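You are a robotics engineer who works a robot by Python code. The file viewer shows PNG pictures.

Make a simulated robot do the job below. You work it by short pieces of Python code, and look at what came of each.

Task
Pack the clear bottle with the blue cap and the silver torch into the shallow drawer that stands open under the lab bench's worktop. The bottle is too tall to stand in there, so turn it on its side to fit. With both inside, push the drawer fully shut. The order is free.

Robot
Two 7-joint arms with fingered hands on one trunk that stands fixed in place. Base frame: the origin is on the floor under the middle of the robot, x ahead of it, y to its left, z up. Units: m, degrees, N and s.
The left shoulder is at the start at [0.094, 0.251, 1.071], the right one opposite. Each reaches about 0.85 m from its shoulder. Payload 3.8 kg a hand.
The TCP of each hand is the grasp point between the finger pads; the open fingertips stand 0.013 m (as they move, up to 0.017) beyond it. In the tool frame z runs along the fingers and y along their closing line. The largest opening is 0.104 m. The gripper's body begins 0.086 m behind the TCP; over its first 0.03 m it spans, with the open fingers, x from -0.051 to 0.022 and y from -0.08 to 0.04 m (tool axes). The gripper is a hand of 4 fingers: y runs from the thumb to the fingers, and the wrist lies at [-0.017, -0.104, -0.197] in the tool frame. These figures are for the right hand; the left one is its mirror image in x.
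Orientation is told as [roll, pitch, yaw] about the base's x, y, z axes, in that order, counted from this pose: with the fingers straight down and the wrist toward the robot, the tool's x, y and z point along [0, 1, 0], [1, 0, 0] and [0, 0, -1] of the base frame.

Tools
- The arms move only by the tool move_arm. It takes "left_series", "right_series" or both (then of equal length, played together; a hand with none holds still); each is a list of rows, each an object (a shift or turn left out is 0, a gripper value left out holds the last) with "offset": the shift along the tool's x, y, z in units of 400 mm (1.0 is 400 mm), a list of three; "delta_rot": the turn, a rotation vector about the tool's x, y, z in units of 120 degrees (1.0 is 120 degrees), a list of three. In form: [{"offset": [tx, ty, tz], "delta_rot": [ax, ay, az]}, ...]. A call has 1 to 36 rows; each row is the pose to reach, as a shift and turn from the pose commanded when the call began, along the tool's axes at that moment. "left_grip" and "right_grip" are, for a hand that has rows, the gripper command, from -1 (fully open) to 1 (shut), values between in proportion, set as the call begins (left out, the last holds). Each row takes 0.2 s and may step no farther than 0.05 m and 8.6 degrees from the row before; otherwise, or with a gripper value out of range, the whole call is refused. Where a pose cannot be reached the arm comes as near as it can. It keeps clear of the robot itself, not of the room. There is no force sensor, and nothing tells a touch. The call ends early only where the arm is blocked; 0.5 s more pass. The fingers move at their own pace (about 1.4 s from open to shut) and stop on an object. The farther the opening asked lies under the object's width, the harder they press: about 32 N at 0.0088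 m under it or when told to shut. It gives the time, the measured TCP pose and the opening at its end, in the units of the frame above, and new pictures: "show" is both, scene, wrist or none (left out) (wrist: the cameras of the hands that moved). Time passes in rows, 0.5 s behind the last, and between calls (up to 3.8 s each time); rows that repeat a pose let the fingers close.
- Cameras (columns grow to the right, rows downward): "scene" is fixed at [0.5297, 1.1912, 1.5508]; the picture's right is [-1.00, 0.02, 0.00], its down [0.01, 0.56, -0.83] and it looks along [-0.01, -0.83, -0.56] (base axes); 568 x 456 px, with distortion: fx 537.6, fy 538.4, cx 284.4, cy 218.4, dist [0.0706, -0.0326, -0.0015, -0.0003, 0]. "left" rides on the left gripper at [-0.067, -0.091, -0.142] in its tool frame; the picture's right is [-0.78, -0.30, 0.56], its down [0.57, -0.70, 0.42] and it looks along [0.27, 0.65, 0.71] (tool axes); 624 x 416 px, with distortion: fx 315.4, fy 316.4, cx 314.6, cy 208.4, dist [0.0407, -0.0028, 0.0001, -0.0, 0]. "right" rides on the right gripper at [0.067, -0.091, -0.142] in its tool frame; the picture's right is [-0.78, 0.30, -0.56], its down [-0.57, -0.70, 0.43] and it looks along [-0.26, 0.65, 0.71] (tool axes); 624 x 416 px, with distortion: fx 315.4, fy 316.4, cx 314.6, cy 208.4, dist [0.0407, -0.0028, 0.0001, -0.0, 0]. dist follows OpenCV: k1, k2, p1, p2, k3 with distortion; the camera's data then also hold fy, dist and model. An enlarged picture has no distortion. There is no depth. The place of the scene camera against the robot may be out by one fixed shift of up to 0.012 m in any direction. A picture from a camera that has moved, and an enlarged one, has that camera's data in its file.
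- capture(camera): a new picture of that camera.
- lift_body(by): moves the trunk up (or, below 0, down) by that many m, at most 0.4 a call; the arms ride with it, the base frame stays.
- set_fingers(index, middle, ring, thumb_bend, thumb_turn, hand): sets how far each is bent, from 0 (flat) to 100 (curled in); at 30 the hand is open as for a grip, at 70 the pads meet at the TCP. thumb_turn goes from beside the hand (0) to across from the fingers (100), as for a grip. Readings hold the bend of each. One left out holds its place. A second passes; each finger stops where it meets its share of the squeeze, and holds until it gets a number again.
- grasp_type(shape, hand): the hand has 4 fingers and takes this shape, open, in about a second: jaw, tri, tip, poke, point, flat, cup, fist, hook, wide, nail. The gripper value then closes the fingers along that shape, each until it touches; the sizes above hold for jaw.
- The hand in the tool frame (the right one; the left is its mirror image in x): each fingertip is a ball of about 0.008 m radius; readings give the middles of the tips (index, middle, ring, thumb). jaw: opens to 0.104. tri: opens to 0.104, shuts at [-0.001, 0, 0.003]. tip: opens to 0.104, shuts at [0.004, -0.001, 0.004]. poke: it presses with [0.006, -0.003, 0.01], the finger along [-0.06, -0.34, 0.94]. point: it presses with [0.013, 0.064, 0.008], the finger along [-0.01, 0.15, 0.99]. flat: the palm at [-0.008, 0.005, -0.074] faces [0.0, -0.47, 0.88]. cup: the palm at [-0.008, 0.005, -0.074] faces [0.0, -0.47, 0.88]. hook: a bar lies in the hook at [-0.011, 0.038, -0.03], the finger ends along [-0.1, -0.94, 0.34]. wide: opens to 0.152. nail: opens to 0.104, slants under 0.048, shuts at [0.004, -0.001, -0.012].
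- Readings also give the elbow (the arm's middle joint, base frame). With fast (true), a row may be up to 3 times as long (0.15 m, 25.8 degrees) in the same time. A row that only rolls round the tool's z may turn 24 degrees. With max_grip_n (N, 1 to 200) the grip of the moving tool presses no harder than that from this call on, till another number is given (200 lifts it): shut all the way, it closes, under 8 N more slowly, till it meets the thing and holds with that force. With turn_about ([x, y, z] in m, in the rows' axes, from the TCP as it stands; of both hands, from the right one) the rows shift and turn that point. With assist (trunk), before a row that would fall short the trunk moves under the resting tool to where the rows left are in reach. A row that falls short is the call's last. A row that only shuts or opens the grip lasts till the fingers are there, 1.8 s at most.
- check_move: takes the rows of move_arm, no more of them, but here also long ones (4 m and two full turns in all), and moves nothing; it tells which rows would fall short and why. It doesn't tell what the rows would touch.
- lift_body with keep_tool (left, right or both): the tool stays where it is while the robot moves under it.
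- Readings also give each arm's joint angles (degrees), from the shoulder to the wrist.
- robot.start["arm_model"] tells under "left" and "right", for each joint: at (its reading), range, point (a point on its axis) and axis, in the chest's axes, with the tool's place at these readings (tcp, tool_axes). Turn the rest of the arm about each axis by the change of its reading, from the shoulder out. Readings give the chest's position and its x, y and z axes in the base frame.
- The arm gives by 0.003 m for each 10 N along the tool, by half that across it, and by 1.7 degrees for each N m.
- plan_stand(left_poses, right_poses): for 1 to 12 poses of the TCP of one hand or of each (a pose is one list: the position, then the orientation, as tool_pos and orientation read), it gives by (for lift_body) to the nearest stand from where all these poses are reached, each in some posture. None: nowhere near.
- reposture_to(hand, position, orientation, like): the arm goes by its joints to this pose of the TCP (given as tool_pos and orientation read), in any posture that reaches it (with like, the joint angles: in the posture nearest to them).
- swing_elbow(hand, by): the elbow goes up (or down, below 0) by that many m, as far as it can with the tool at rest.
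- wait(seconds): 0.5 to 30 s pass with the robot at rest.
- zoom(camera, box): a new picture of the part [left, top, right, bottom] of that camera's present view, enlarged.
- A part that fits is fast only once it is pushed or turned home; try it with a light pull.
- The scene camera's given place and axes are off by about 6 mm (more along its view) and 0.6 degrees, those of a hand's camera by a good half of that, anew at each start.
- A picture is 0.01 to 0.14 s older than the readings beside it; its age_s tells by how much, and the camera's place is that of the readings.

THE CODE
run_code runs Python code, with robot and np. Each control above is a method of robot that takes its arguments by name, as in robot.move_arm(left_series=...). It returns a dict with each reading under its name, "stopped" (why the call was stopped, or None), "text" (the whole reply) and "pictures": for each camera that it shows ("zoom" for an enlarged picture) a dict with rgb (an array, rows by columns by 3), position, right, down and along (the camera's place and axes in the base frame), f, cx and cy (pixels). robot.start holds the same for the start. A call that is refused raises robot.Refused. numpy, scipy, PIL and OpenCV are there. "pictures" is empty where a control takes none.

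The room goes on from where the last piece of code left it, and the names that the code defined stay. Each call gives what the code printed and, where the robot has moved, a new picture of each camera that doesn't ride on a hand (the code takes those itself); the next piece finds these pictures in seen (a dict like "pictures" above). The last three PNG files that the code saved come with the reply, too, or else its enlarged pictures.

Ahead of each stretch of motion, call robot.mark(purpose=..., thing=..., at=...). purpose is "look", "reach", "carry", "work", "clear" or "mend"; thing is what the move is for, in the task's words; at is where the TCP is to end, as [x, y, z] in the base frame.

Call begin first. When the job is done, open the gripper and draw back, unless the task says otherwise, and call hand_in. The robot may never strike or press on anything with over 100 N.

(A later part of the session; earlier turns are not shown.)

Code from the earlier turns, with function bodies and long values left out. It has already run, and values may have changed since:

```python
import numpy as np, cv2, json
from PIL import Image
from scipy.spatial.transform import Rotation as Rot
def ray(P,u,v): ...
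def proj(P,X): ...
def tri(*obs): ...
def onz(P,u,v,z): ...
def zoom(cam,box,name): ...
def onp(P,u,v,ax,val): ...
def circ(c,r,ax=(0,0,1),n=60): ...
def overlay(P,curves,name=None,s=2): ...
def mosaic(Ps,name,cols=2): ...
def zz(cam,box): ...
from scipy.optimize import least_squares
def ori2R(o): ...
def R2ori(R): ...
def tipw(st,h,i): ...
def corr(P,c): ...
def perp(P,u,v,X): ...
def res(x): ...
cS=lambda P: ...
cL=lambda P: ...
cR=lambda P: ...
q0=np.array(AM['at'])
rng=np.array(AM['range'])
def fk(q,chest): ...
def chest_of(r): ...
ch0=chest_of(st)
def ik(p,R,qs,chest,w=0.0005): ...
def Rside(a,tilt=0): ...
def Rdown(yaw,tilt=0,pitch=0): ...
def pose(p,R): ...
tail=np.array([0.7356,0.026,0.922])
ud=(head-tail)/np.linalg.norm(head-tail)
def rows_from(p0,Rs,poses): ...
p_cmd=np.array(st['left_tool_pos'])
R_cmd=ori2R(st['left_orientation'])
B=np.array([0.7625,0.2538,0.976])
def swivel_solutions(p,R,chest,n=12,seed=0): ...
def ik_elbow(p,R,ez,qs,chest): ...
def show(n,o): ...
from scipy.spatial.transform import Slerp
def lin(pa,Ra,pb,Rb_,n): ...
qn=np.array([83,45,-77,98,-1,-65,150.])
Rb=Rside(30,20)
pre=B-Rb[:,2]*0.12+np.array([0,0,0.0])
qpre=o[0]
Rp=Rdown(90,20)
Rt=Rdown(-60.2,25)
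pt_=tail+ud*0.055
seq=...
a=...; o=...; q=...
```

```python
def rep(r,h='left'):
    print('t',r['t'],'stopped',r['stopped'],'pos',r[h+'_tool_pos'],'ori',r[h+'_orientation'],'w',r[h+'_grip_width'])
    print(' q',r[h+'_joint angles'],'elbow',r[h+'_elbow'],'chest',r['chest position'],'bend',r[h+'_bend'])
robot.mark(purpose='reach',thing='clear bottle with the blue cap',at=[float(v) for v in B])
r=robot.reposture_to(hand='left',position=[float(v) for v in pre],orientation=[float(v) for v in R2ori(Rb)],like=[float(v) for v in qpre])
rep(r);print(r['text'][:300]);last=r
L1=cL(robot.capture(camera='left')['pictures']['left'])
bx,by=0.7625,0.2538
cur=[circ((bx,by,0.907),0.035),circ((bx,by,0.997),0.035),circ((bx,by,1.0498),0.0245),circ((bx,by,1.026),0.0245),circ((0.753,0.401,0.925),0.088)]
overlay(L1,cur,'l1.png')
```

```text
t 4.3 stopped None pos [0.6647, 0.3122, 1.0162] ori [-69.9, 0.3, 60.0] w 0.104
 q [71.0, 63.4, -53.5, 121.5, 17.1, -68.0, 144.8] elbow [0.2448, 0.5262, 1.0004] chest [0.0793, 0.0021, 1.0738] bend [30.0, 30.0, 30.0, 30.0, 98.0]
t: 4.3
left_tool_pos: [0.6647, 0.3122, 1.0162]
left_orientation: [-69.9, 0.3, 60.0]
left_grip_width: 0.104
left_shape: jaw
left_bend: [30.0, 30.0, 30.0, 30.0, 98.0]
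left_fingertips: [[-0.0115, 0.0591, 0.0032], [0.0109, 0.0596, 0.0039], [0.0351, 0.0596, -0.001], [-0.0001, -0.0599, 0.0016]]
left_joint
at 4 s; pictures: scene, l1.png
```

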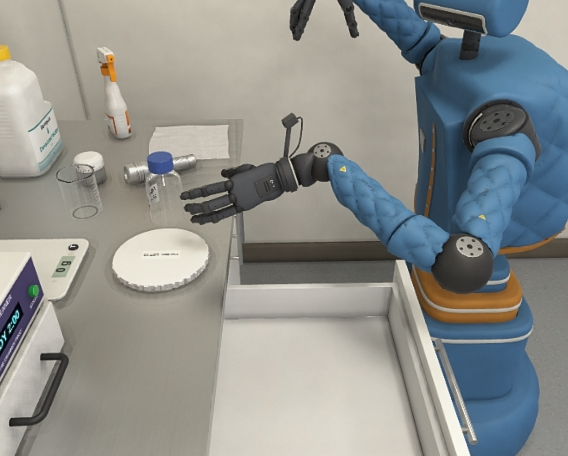

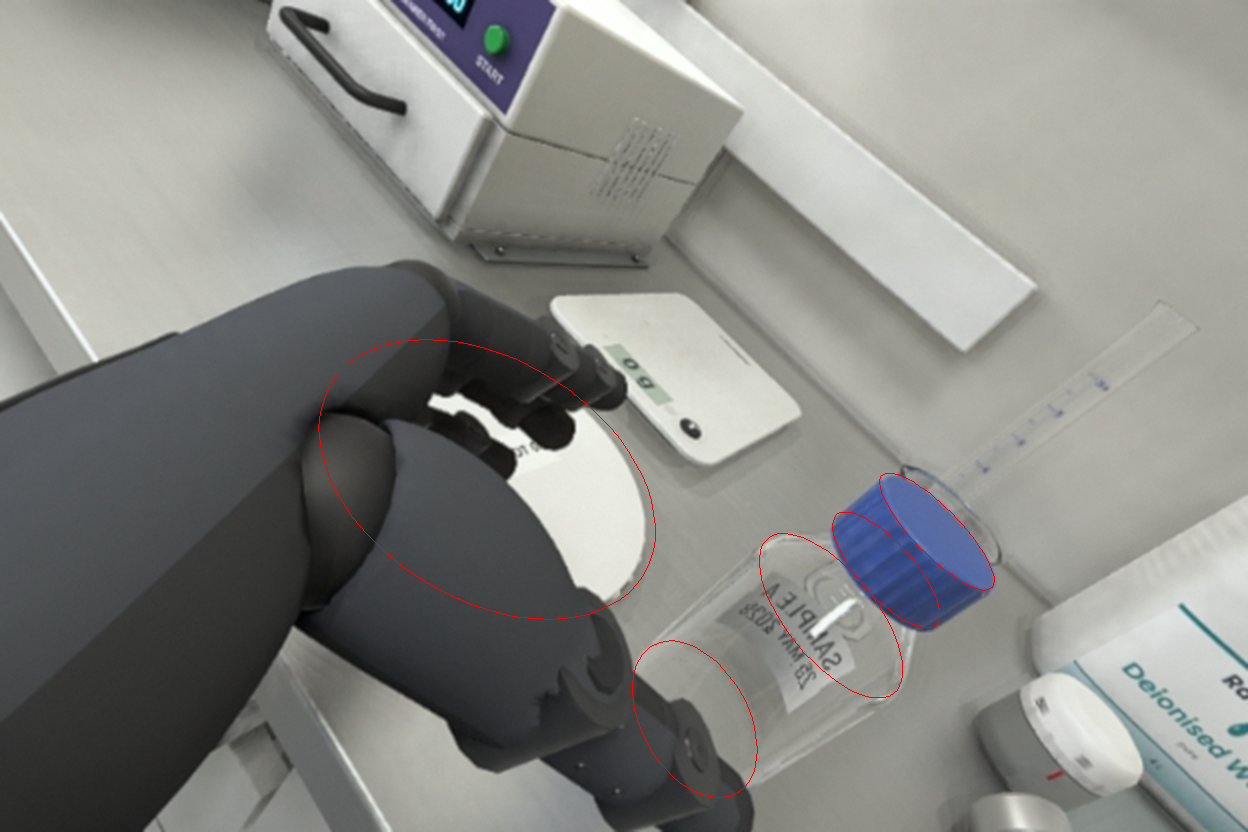

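```python
p_cmd=pre.copy();R_cmd=Rb.copy()
def go(poses,grip=None,**kw):
    global p_cmd,R_cmd,last
    a=dict(left_series=rows_from(p_cmd,R_cmd,poses),**kw)
    if grip is not None: a['left_grip']=grip
    r=robot.move_arm(**a);last=r
    p_cmd=np.array(poses[-1][0],float);R_cmd=poses[-1][1].copy()
    rep(r)
    print(' err',((np.array(r['left_tool_pos'])-p_cmd)*1000).round(1),round(np.degrees(Rot.from_matrix(ori2R(r['left_orientation'])@R_cmd.T).magnitude()),2))
    extra=[l for l in r['text'].split('\n') if not l.startswith(('t:','left_','right_','trunk','chest'))]
    print(extra)
    return r
hz=np.array([np.cos(np.radians(30)),-np.sin(np.radians(30)),0])
G=np.array([bx,by,0.974])+hz*0.008
path=[(pre+(G-pre)*t,Rb) for t in (0.15,0.38,0.62,0.82,0.95,1.0)]
r=go(path)
L2=cL(robot.capture(camera='left')['pictures']['left']);overlay(L2,cur,'l2.png')
Z=zoom('scene',[110,120,290,260],'z.png')
```

```text
t 5.7 stopped None pos [0.7685, 0.2487, 0.974] ori [-69.9, 0.2, 60.0] w 0.104
 q [74.7, 42.4, -59.6, 96.9, 7.7, -62.3, 143.0] elbow [0.3271, 0.4473, 0.968] chest [0.0797, 0.0018, 1.0742] bend [30.0, 30.0, 30.0, 30.0, 98.0]
 err [-0.9 -1.1  0. ] 0.22
["left joints allow a turn about the tool's z of: [70.0, -160.0]"]
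z.png (453, 568, 3) {'position': array([0.5297, 1.1912, 1.5508]), 'right': array([-0.9999,  0.0165,  0.    ]), 'down': array([ 0.0093,  0.5603, -0.8283]), 'along': array([-0.0137, -0.8282, -0.5603]), 'f': 1708.9, 'cx': 550.2, 'cy': 316.0, 'age_s': 0.02}
at 6 s; pictures: scene, l2.png, z.png
```

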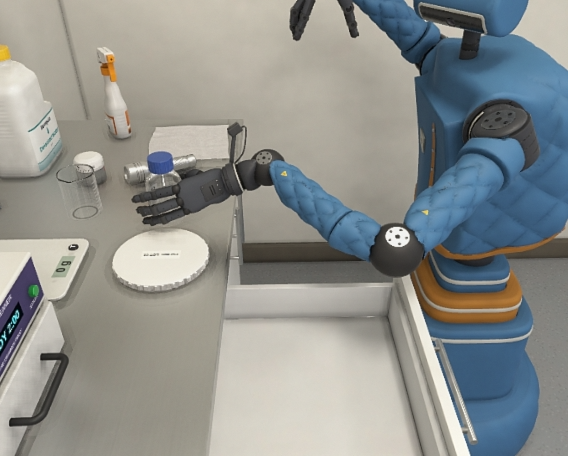

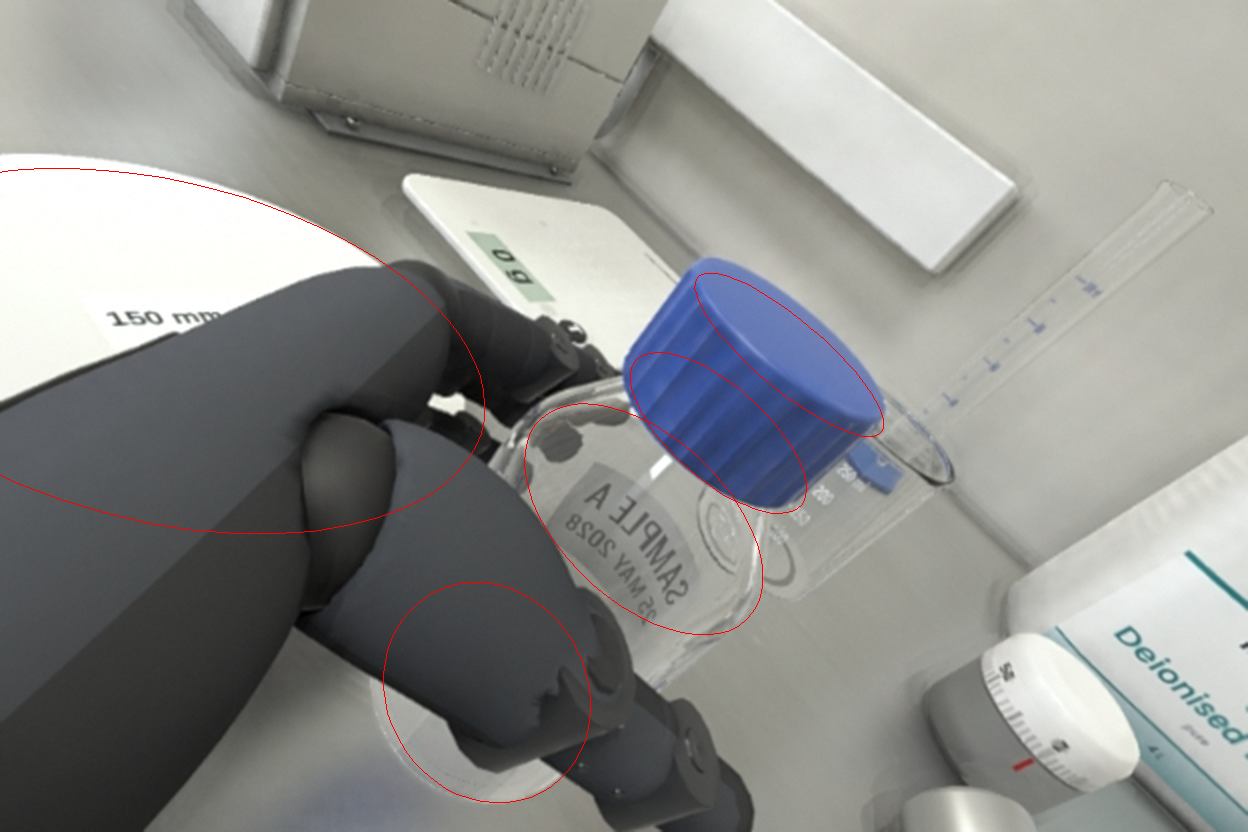

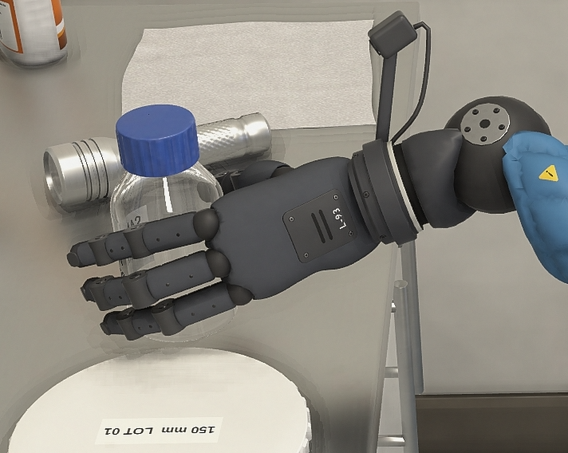

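```python
r=go([(G,Rb)],grip=1,max_grip_n=26)
print(r['left_fingertips'])
L3=cL(robot.capture(camera='left')['pictures']['left']);overlay(L3,cur,'l3.png')
Z=cS(robot.zoom(camera='scene',box=[110,120,290,260])['pictures']['zoom']);overlay(Z,cur,'z.png')
```

```text
t 7.8 stopped None pos [0.7681, 0.2487, 0.9743] ori [-69.9, 0.2, 60.0] w 0.0592
 q [74.7, 42.4, -59.6, 97.0, 7.7, -62.4, 143.1] elbow [0.3271, 0.4473, 0.968] chest [0.0796, 0.0017, 1.0742] bend [50.0, 48.0, 46.0, 45.0, 100.0]
 err [-1.3 -1.1  0.3] 0.22
["left joints allow a turn about the tool's z of: [70.0, -160.0]"]
[[-0.0105, 0.0327, 0.0043], [0.0118, 0.0359, 0.0036], [0.0333, 0.0392, 0.0004], [0.0004, -0.0403, 0.0029]]
at 8 s; pictures: scene, l3.png, z.png
```

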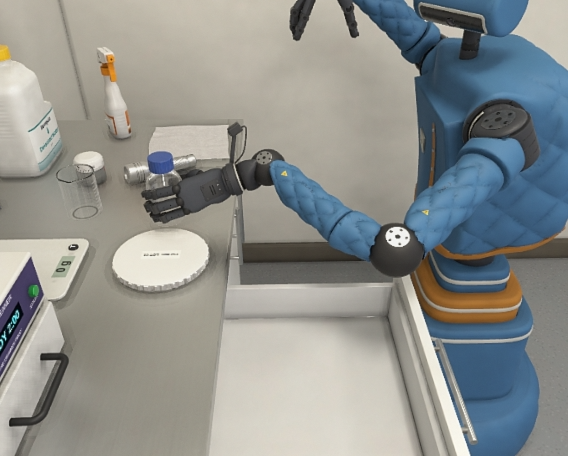

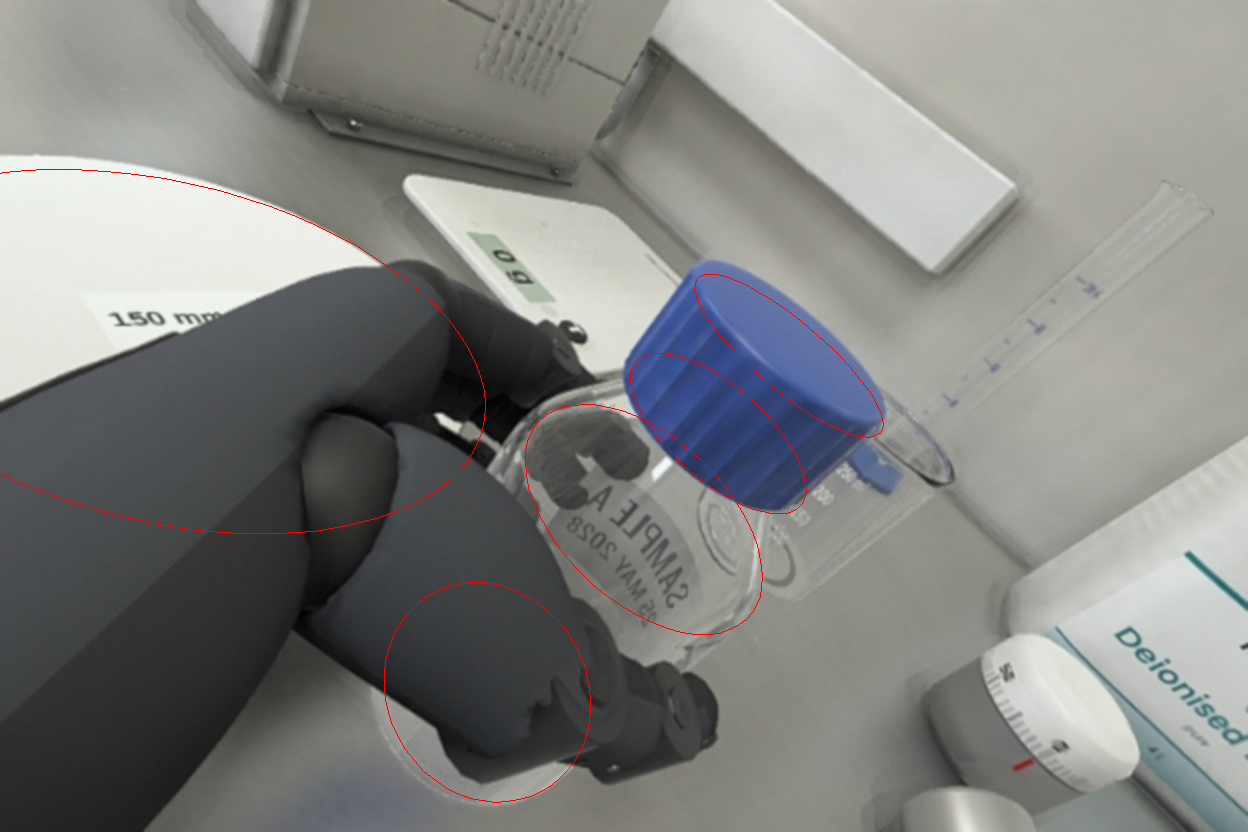

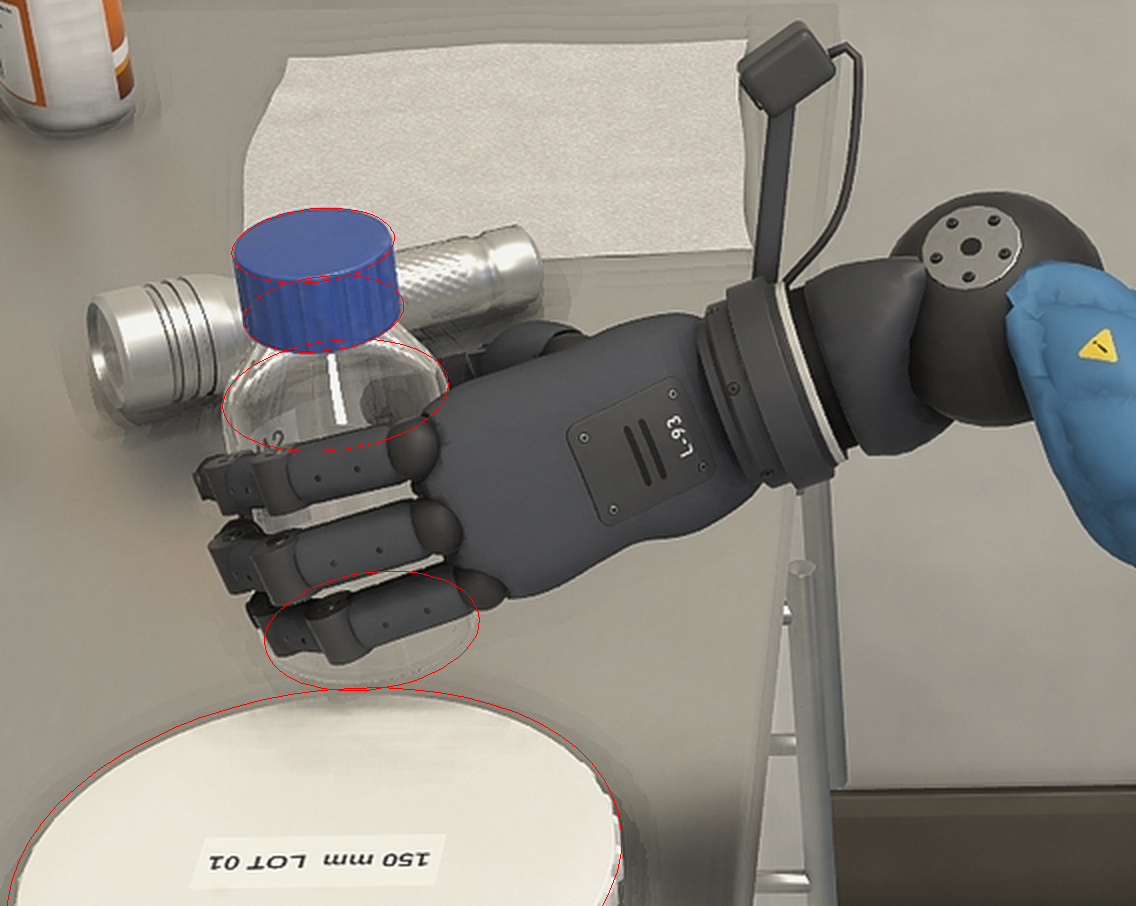

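```python
from scipy.interpolate import PchipInterpolator as PC, CubicSpline
def smooth(keys):
    # keys: (row index, pos, R); first is the current pose
    t=np.array([k[0] for k in keys],float);Pp=np.array([k[1] for k in keys],float)
    Rr=keys[0][2];V=[np.zeros(3)]
    for k in keys[1:]:
        v=Rot.from_matrix(Rr.T@k[2]).as_rotvec()
        a=np.linalg.norm(v)
        if a>1e-6:
            v2=v*(a-2*np.pi)/a
            if np.linalg.norm(v2-V[-1])<np.linalg.norm(v-V[-1]): v=v2
        V.append(v)
    Y=np.c_[Pp,np.array(V)]
    tt=np.r_[t[0]-1,t,t[-1]+1];Y=np.vstack([Y[0],Y,Y[-1]])
    f=PC(tt,Y);out=[]
    for i in range(int(t[0])+1,int(t[-1])+1):
        y=f(i);out.append((y[:3],Rr@Rot.from_rotvec(y[3:]).as_matrix()))
    return out
def slerp(Ra,Rb_,s): return Slerp([0,1],Rot.from_matrix([Ra,Rb_]))(s).as_matrix()
def sim(path,extra={},q=None,every=1):
    ch=chest_of(last);q=np.array(last['left_joint angles']) if q is None else q;a=(p_cmd,R_cmd)
    for i,(pp,RR) in enumerate(path):
        o=ik(pp,RR,q,ch);q=o[0]
        d=np.linalg.norm(pp-a[0]);da=np.degrees(Rot.from_matrix(RR@a[1].T).magnitude());a=(pp,RR)
        if i%every==0 or i==len(path)-1 or d>0.05 or da>8.6:
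            print(i+1,pp.round(3),f'{d:.3f} {da:.1f}',q.round(0),f'e{o[1]:.3f}','elb',o[3][3].round(2),{k:(pp+RR@np.array(v)).round(3).tolist() for k,v in extra.items()})
    return q
pm=np.array(last['left_tool_pos']);Rm=ori2R(last['left_orientation'])
b_base=Rm.T@(np.array([0.7615,0.2545,0.906])-pm);b_top=Rm.T@(np.array([0.7615,0.2545,1.05])-pm);print(b_base,b_top)
Rp=Rdown(90,20)
keys=[(0,G,Rb),(3,G+[-0.008,0.005,0.05],slerp(Rb,Rp,0.02)),(7,[0.68,0.32,1.04],slerp(Rb,Rp,0.27)),(12,[0.53,0.45,1.0],slerp(Rb,Rp,0.68)),(16,[0.458,0.512,0.905],slerp(Rb,Rp,0.96)),(19,[0.45,0.52,0.845],Rp)]
path=smooth(keys)
sim(path,dict(base=b_base,top=b_top,cam=[-0.067,-0.091,-0.142]))
print(robot.check_move(left_series=rows_from(p_cmd,R_cmd,path+[(np.array([0.45,0.52,0.79]),Rp)]))['text'])
```

```text
[0.06709499 0.00196135 0.01537873] [-0.06813376  0.00145869 -0.03410797]
1 [0.768 0.25  0.985] 0.012 0.2 [ 76.  42. -59.  97.   9. -63. 142.] e0.000 elb [0.33 0.45 0.97] {'base': [0.762, 0.256, 0.917], 'top': [0.762, 0.256, 1.061], 'cam': [0.628, 0.227, 1.098]}
2 [0.766 0.252 1.008] 0.023 0.7 [ 78.  43. -59.  98.  12. -65. 140.] e0.000 elb [0.34 0.45 0.99] {'base': [0.758, 0.258, 0.94], 'top': [0.76, 0.258, 1.084], 'cam': [0.626, 0.228, 1.122]}
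3 [0.761 0.255 1.024] 0.017 1.0 [ 80.  43. -58.  98.  15. -68. 138.] e0.000 elb [0.34 0.45 0.99] {'base': [0.753, 0.261, 0.956], 'top': [0.757, 0.26, 1.1], 'cam': [0.624, 0.229, 1.14]}
4 [0.751 0.263 1.03 ] 0.015 3.0 [ 82.  44. -58. 100.  19. -71. 135.] e0.000 elb [0.33 0.46 1.  ] {'base': [0.739, 0.27, 0.963], 'top': [0.75, 0.267, 1.106], 'cam': [0.619, 0.234, 1.152]}
5 [0.73  0.279 1.035] 0.026 5.9 [ 84.  47. -57. 103.  26. -78. 131.] e0.000 elb [0.33 0.47 1.02] {'base': [0.712, 0.287, 0.97], 'top': [0.737, 0.281, 1.111], 'cam': [0.612, 0.243, 1.168]}
6 [0.705 0.299 1.039] 0.032 7.3 [ 87.  49. -56. 105.  33. -86. 127.] e0.000 elb [0.32 0.48 1.03] {'base': [0.679, 0.309, 0.976], 'top': [0.721, 0.299, 1.113], 'cam': [0.605, 0.256, 1.184]}
7 [0.68 0.32 1.04] 0.033 7.2 [ 90.  51. -56. 106.  39. -94. 124.] e0.000 elb [0.32 0.49 1.04] {'base': [0.646, 0.331, 0.981], 'top': [0.704, 0.318, 1.112], 'cam': [0.599, 0.269, 1.194]}
8 [0.653 0.343 1.038] 0.036 7.1 [  92.   53.  -55.  107.   45. -100.  121.] e0.000 elb [0.31 0.5  1.05] {'base': [0.612, 0.355, 0.984], 'top': [0.685, 0.34, 1.107], 'cam': [0.591, 0.285, 1.198]}
9 [0.621 0.371 1.032] 0.043 7.8 [  93.   57.  -55.  108.   50. -107.  118.] e0.000 elb [0.29 0.51 1.06] {'base': [0.573, 0.382, 0.984], 'top': [0.661, 0.367, 1.096], 'cam': [0.582, 0.305, 1.197]}
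10 [0.587 0.4   1.023] 0.045 8.1 [  94.   60.  -55.  108.   54. -113.  114.] e0.000 elb [0.28 0.52 1.06] {'base': [0.533, 0.411, 0.982], 'top': [0.636, 0.395, 1.081], 'cam': [0.573, 0.328, 1.189]}
11 [0.556 0.427 1.012] 0.043 8.0 [ 104.   65.  -69.  108.   62. -114.  114.] e0.000 elb [0.26 0.53 1.09] {'base': [0.497, 0.438, 0.979], 'top': [0.612, 0.423, 1.063], 'cam': [0.566, 0.349, 1.175]}
12 [0.53 0.45 1.  ] 0.037 7.5 [ 116.   68.  -85.  107.   68. -114.  114.] e0.000 elb [0.24 0.54 1.11] {'base': [0.467, 0.46, 0.975], 'top': [0.592, 0.446, 1.044], 'cam': [0.562, 0.367, 1.158]}
13 [0.507 0.47  0.982] 0.035 7.7 [ 127.   69. -101.  106.   72. -114.  113.] e0.000 elb [0.23 0.54 1.13] {'base': [0.441, 0.478, 0.966], 'top': [0.575, 0.466, 1.018], 'cam': [0.562, 0.383, 1.132]}
14 [0.485 0.488 0.957] 0.038 8.0 [ 133.   69. -114.  105.   74. -114.  112.] e0.000 elb [0.22 0.54 1.14] {'base': [0.417, 0.495, 0.949], 'top': [0.557, 0.486, 0.983], 'cam': [0.562, 0.399, 1.096]}
15 [0.468 0.503 0.93 ] 0.036 6.7 [ 134.   68. -121.  104.   75. -114.  111.] e0.000 elb [0.22 0.54 1.14] {'base': [0.399, 0.508, 0.93], 'top': [0.542, 0.503, 0.948], 'cam': [0.561, 0.413, 1.056]}
16 [0.458 0.512 0.905] 0.028 3.9 [ 131.   68. -123.  103.   74. -114.  111.] e0.000 elb [0.23 0.54 1.13] {'base': [0.389, 0.515, 0.909], 'top': [0.533, 0.512, 0.918], 'cam': [0.561, 0.421, 1.024]}
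17 [0.454 0.516 0.88 ] 0.026 1.9 [ 129.   68. -124.  103.   74. -112.  112.] e0.000 elb [0.23 0.54 1.12] {'base': [0.385, 0.519, 0.886], 'top': [0.529, 0.517, 0.891], 'cam': [0.561, 0.425, 0.994]}
18 [0.451 0.519 0.856] 0.024 1.4 [ 126.   67. -125.  102.   73. -109.  113.] e0.000 elb [0.24 0.54 1.12] {'base': [0.383, 0.521, 0.864], 'top': [0.527, 0.52, 0.865], 'cam': [0.561, 0.428, 0.967]}
19 [0.45  0.52  0.845] 0.011 0.5 [ 124.   67. -126.  101.   73. -108.  114.] e0.000 elb [0.24 0.54 1.11] {'base': [0.382, 0.522, 0.853], 'top': [0.526, 0.521, 0.854], 'cam': [0.562, 0.429, 0.956]}
every row is in reach
left fingertips at the last pose, as now bent (base frame): [[0.458, 0.553, 0.783], [0.438, 0.556, 0.79], [0.419, 0.559, 0.801], [0.449, 0.48, 0.787]]
at 8 s; pictures: scene
```

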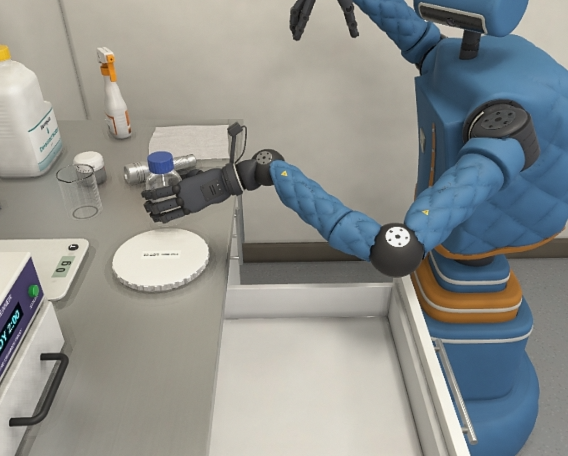

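```python
Rp=Rdown(86,20)
keys=[(0,G,Rb),(3,G+[-0.008,0.005,0.05],Rdown(60,-68)),(7,[0.68,0.32,1.035],Rdown(60,-47)),(12,[0.53,0.45,0.995],Rdown(62,-10)),(16,[0.458,0.512,0.905],Rdown(75,14)),(20,[0.45,0.52,0.835],Rp)]
path=smooth(keys)
sim(path,dict(base=b_base,top=b_top),every=2)
ck=robot.check_move(left_series=rows_from(p_cmd,R_cmd,path+[(np.array([0.45,0.52,0.79]),Rp)]))['text'];print(ck)
if 'every row is in reach' in ck:
    robot.mark(purpose='carry',thing='clear bottle with the blue cap',at=[0.45,0.52,0.79])
    r=go(path);print(r['left_fingertips'])
    def bottle_curves(r):
        pm=np.array(r['left_tool_pos']);Rm=ori2R(r['left_orientation']);a=pm+Rm@b_base;b=pm+Rm@b_top;u=(b-a)/np.linalg.norm(b-a)
        print('base',a.round(4),'top',b.round(4))
        return [circ(a,0.035,u),circ(a+u*0.09,0.035,u),circ(b,0.0245,u),circ(b-u*0.024,0.0245,u)]
    cu=bottle_curves(r)
    dr=[np.array([[0.318,0.4075,0.763],[0.64,0.4075,0.763]]),np.array([[0.318,0.4075,0.763],[0.318,0.7,0.763]]),np.array([[0.318,0.4075,0.8423],[0.64,0.4075,0.8423]])]
    dr=[np.linspace(d[0],d[1],12) for d in dr]
    L4=cL(robot.capture(camera='left')['pictures']['left']);overlay(L4,cu+dr,'l4.png')
    Z=cS(robot.zoom(camera='scene',box=[230,230,410,380])['pictures']['zoom']);overlay(Z,cu+dr,'z.png')
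```

```text
1 [0.768 0.25  0.986] 0.012 0.3 [ 76.  42. -59.  97.   9. -63. 142.] e0.000 elb [0.33 0.45 0.97] {'base': [0.762, 0.257, 0.918], 'top': [0.762, 0.256, 1.062]}
3 [0.761 0.255 1.024] 0.016 1.0 [ 80.  43. -58.  98.  16. -67. 137.] e0.000 elb [0.34 0.45 1.  ] {'base': [0.753, 0.262, 0.956], 'top': [0.757, 0.259, 1.1]}
5 [0.73  0.279 1.032] 0.026 5.2 [ 84.  48. -58. 103.  26. -74. 130.] e0.000 elb [0.32 0.47 1.02] {'base': [0.714, 0.291, 0.966], 'top': [0.735, 0.278, 1.108]}
7 [0.68  0.32  1.035] 0.033 6.5 [ 88.  55. -57. 109.  39. -85. 119.] e0.000 elb [0.3  0.5  1.04] {'base': [0.651, 0.339, 0.975], 'top': [0.699, 0.311, 1.108]}
9 [0.621 0.371 1.027] 0.043 7.6 [ 91.  63. -57. 112.  50. -95. 109.] e0.000 elb [0.27 0.53 1.06] {'base': [0.58, 0.396, 0.977], 'top': [0.655, 0.353, 1.092]}
11 [0.556 0.427 1.007] 0.043 7.8 [  93.   70.  -57.  115.   56. -105.   98.] e0.000 elb [0.23 0.54 1.07] {'base': [0.505, 0.458, 0.972], 'top': [0.605, 0.402, 1.059]}
13 [0.507 0.47  0.978] 0.035 7.2 [  92.   74.  -60.  115.   57. -113.   92.] e0.000 elb [0.21 0.55 1.07] {'base': [0.448, 0.501, 0.959], 'top': [0.567, 0.442, 1.016]}
15 [0.467 0.504 0.928] 0.035 7.3 [ 114.   76.  -94.  114.   61. -114.   96.] e0.000 elb [0.2  0.56 1.09] {'base': [0.403, 0.528, 0.925], 'top': [0.537, 0.482, 0.949]}
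17 [0.455 0.515 0.883] 0.022 4.0 [ 114.   74. -104.  110.   62. -114.  102.] e0.000 elb [0.21 0.55 1.09] {'base': [0.388, 0.531, 0.887], 'top': [0.528, 0.502, 0.897]}
19 [0.451 0.519 0.842] 0.018 3.2 [ 109.   71. -106.  104.   64. -113.  108.] e0.000 elb [0.23 0.55 1.08] {'base': [0.383, 0.528, 0.85], 'top': [0.526, 0.514, 0.852]}
20 [0.45  0.52  0.835] 0.007 1.3 [ 108.   70. -106.  103.   64. -113.  109.] e0.000 elb [0.23 0.54 1.08] {'base': [0.382, 0.527, 0.843], 'top': [0.526, 0.516, 0.844]}
every row is in reach
left fingertips at the last pose, as now bent (base frame): [[0.46, 0.552, 0.783], [0.441, 0.557, 0.79], [0.422, 0.561, 0.801], [0.446, 0.48, 0.787]]
t 12.5 stopped None pos [0.4501, 0.5192, 0.8345] ori [20.0, 0.1, 86.0] w 0.0535
 q [103.4, 70.9, -100.4, 103.8, 62.8, -114.4, 108.3] elbow [0.2253, 0.5461, 1.0719] chest [0.0771, 0.0023, 1.0763] bend [51.0, 49.0, 47.0, 49.0, 99.0]
 err [ 0.1 -0.8 -0.5] 0.1
["left joints allow a turn about the tool's z of: [200.0, -70.0]"]
[[-0.01, 0.032, 0.0041], [0.011, 0.035, 0.0036], [0.0332, 0.0377, 0.0], [-0.0009, -0.0385, 0.0026]]
base [0.3821 0.5259 0.843 ] top [0.5257 0.5154 0.8432]
at 12 s; pictures: scene, l4.png, z.png
```

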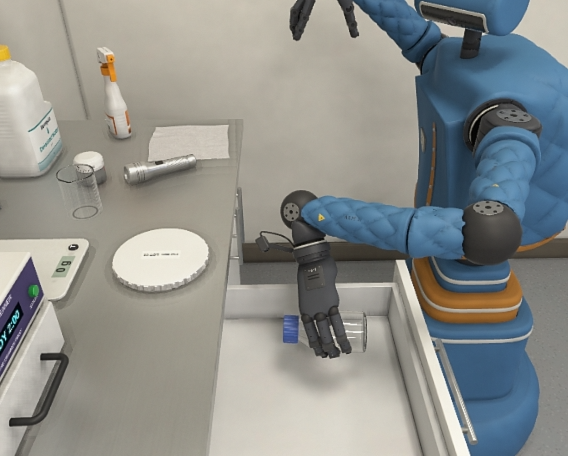

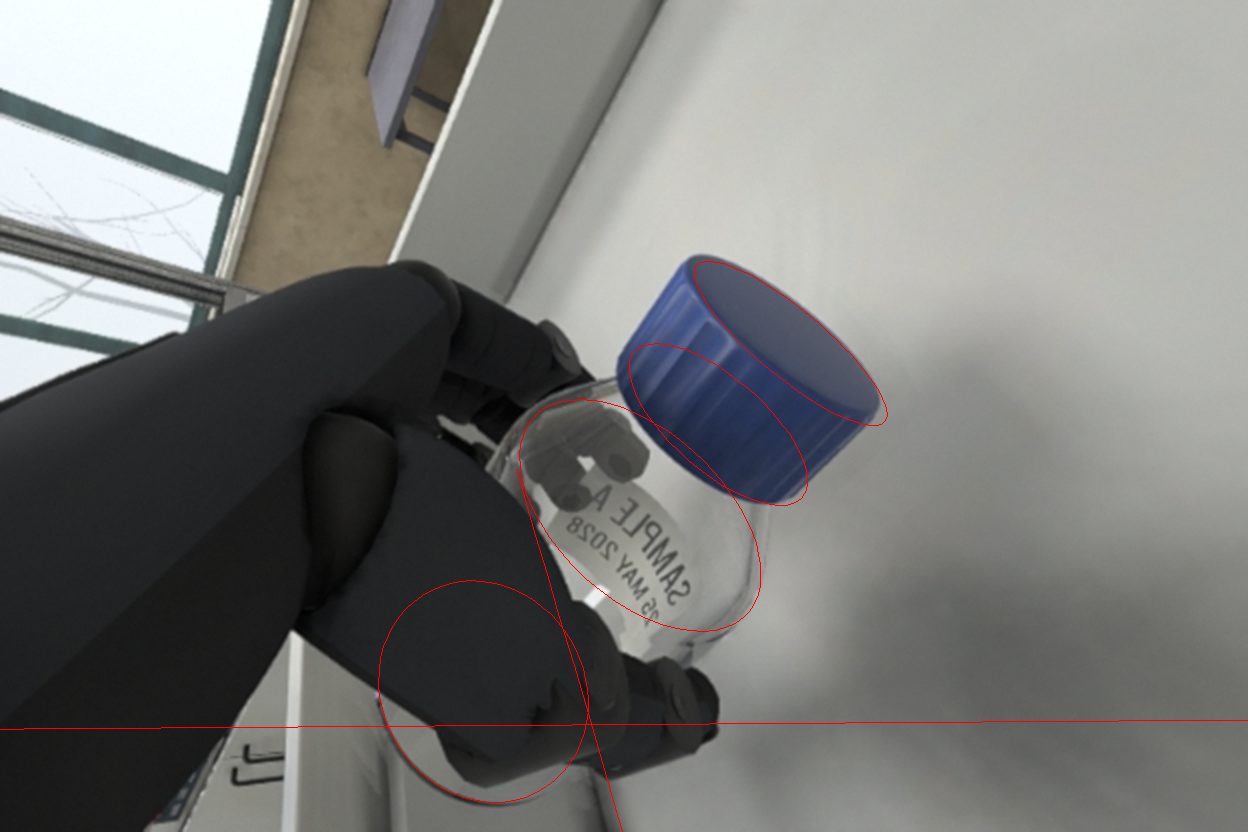

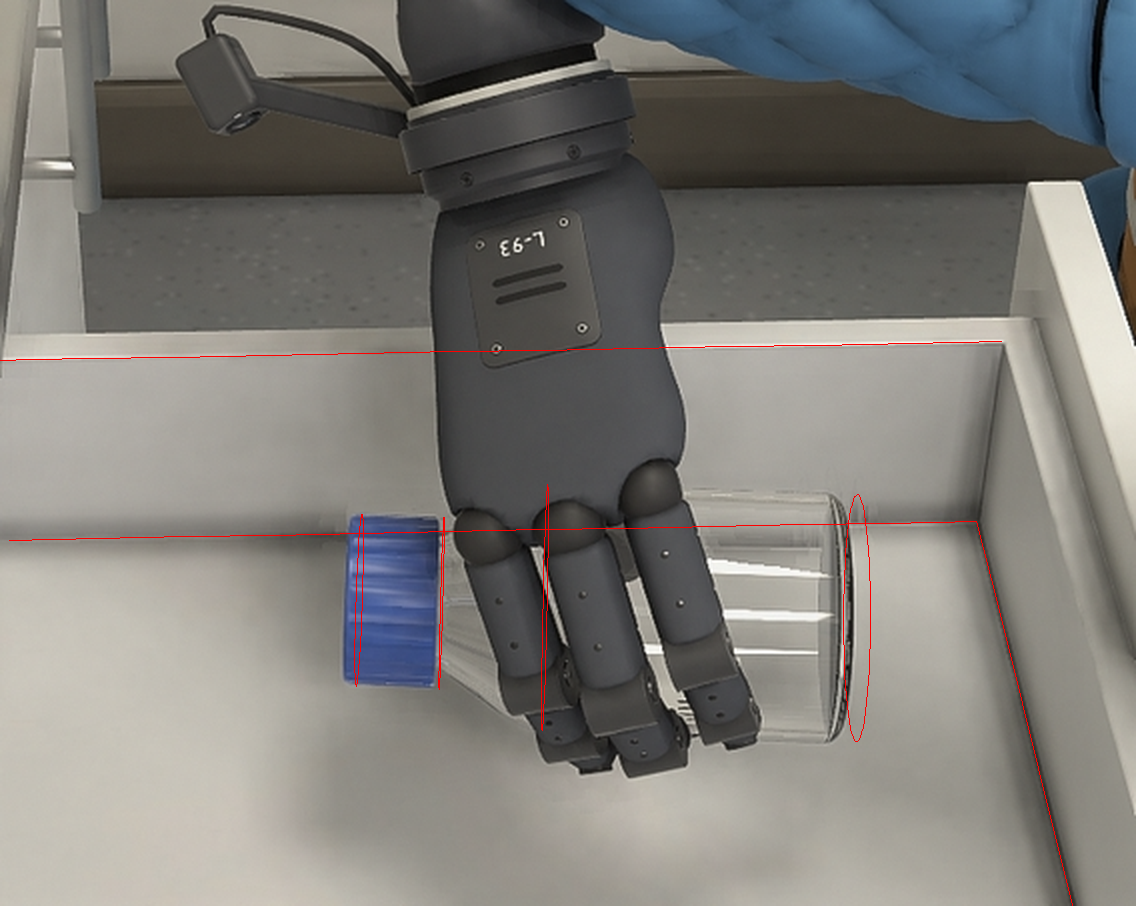

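```python
Za=cL(zz('left',[170,340,350,416]));Zb=cL(zz('left',[180,0,380,160]))
mosaic([Za,Zb],'m.png',1)
im=Image.open('m.png');im.resize((im.width*2,im.height*2),Image.LANCZOS).save('m.png')
```

```text
at 12 s; pictures: m.png
```

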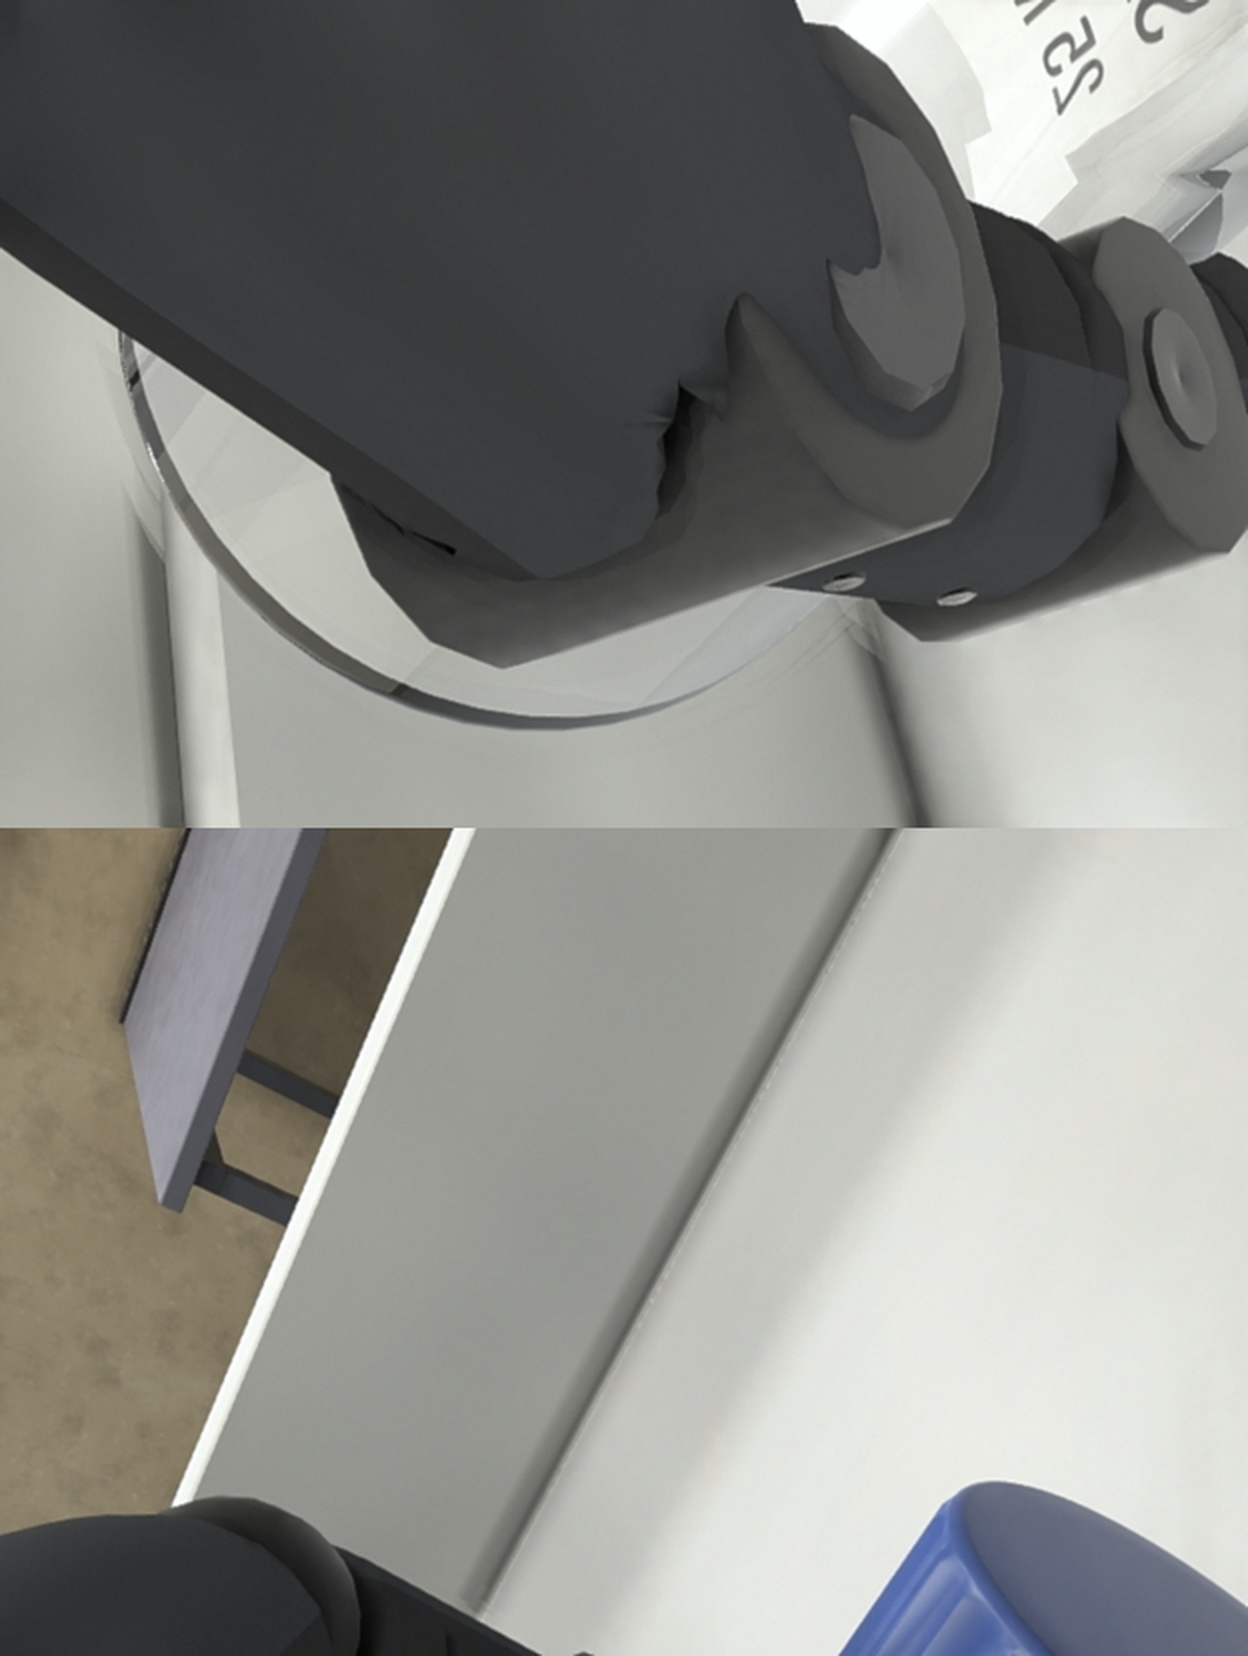

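```python
print('front floor',[onp(Za,u/2,v/2,0,0.318) for u,v in [(880,680),(926,824)]])
print('front inner top',[onp(Za,u/2,v/2,0,0.318) for u,v in [(220,620),(240,824)]])
print('far floor',[onp(Zb,u/2,(v-828)/2,1,0.816) for u,v in [(897,832),(690,1225),(485,1612)]])
print('far top',[onp(Zb,u/2,(v-828)/2,1,0.816) for u,v in [(473,832),(190,1500)]])
print('front panel top',[onp(L4,u/2,v/2,0,0.304) for u,v in [(301,650),(297,828)]],[onp(L4,u/2,v/2,0,0.2866) for u,v in [(290,650),(284,828)]])
```

```text
front floor [array([0.318 , 0.5114, 0.7706]), array([0.318 , 0.4957, 0.7699])]
front inner top [array([0.318 , 0.5274, 0.8476]), array([0.318 , 0.5081, 0.8474])]
far floor [array([0.5744, 0.816 , 0.7648]), array([0.4821, 0.816 , 0.7649]), array([0.3678, 0.816 , 0.7653])]
far top [array([0.5296, 0.816 , 0.8446]), array([0.371 , 0.816 , 0.8458])]
front panel top [array([0.304 , 0.5861, 0.8784]), array([0.304 , 0.5217, 0.8776])] [array([0.2866, 0.5972, 0.8782]), array([0.2866, 0.529 , 0.8773])]
at 12 s; pictures: none, as the robot has not moved
```

```python
path=[(np.array([0.45,0.52,z]),Rp) for z in (0.826,0.812,0.802,0.796,0.793,0.792)]
r=go(path);print(r['left_fingertips'])
cu=bottle_curves(r)
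L5=cL(robot.capture(camera='left')['pictures']['left']);overlay(L5,cu,'l4.png')
Z=cS(robot.zoom(camera='scene',box=[250,260,400,390])['pictures']['zoom']);overlay(Z,cu,'z.png')
```

```text
t 13.8 stopped None pos [0.4509, 0.5202, 0.7921] ori [20.0, 0.1, 85.9] w 0.0534
 q [98.2, 69.6, -101.6, 102.0, 61.0, -109.3, 110.9] elbow [0.2338, 0.5423, 1.0588] chest [0.0772, 0.0023, 1.0762] bend [51.0, 49.0, 47.0, 49.0, 100.0]
 err [0.9 0.2 0.1] 0.14
["left joints allow a turn about the tool's z of: [200.0, -90.0]"]
[[-0.01, 0.032, 0.0041], [0.011, 0.035, 0.0036], [0.0332, 0.0377, 0.0], [0.0008, -0.0387, 0.0022]]
base [0.3829 0.5271 0.8006] top [0.5265 0.5163 0.8008]
at 14 s; pictures: scene, l4.png, z.png
```

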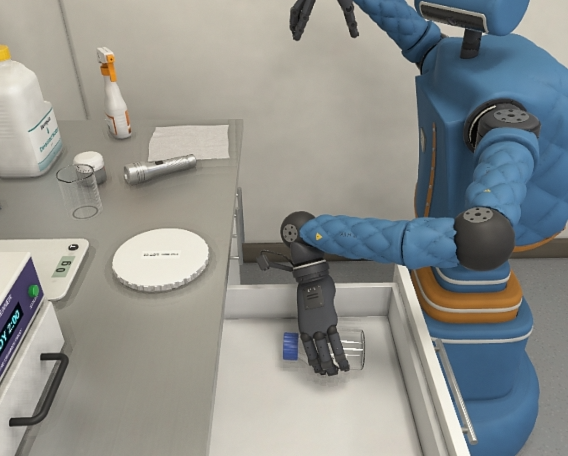

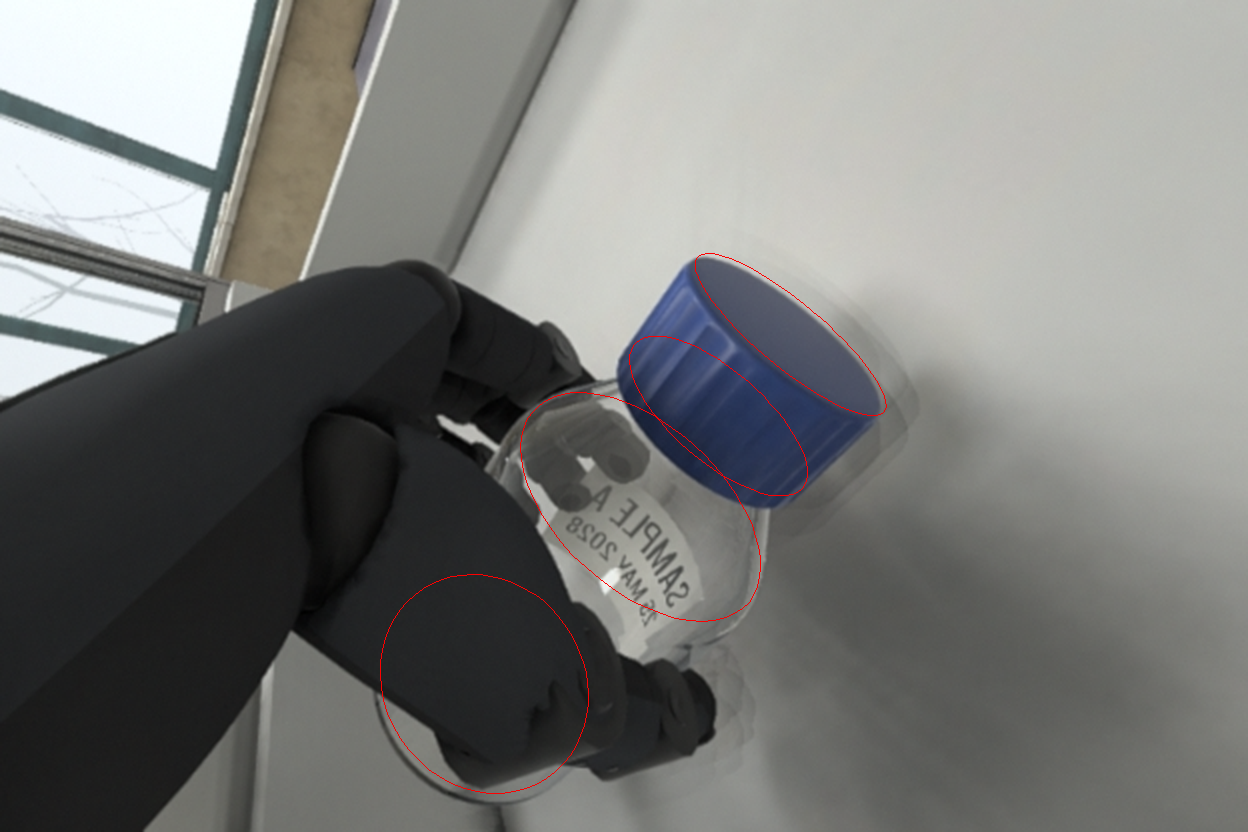

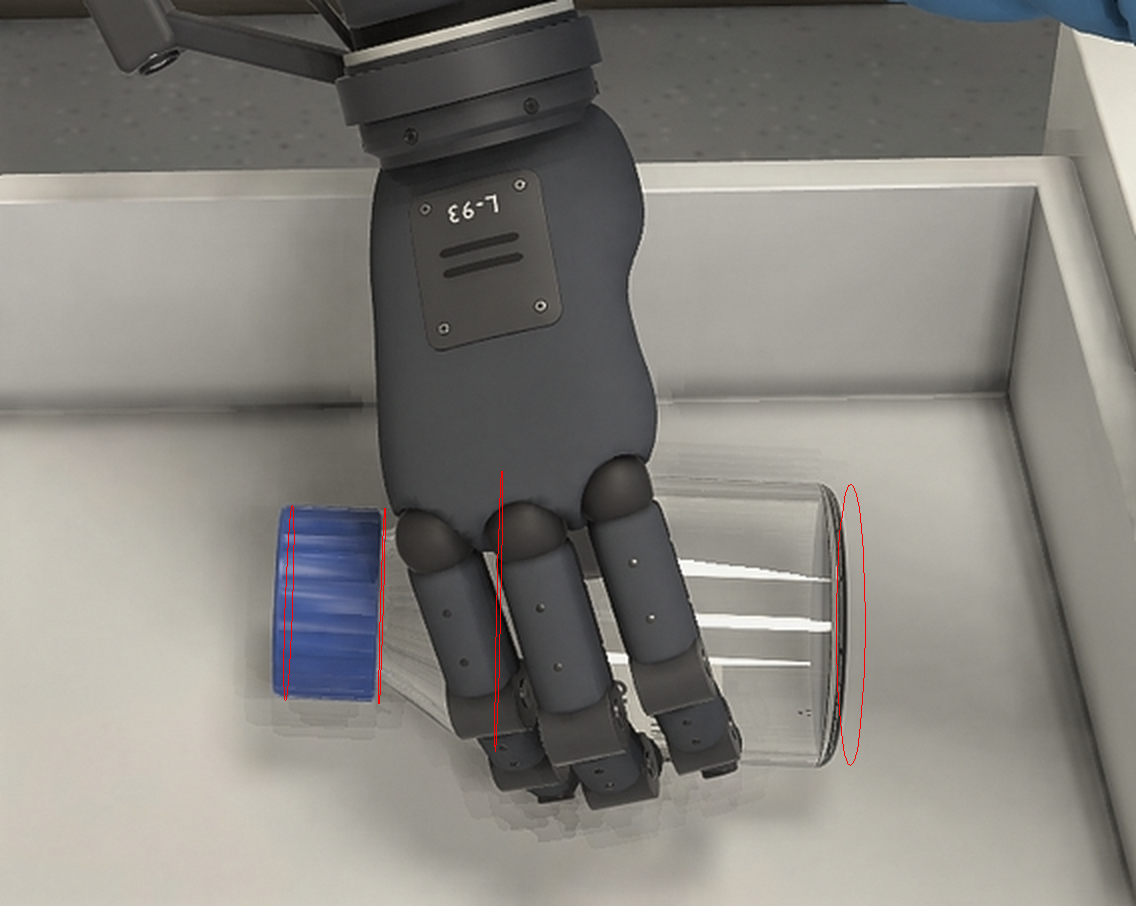

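```python
Za2=cL(zz('left',[110,340,290,416]));Zb2=cL(zz('left',[140,0,340,160]))
mosaic([Za2,Zb2],'m.png',1)
im=Image.open('m.png');im.resize((im.width*2,im.height*2),Image.LANCZOS).save('m.png')
print(Za['position'],Za2['position'])
```

```text
[0.55473974 0.42700358 0.94145385] [0.55434479 0.4261069  0.89915896]
at 14 s; pictures: m.png
```

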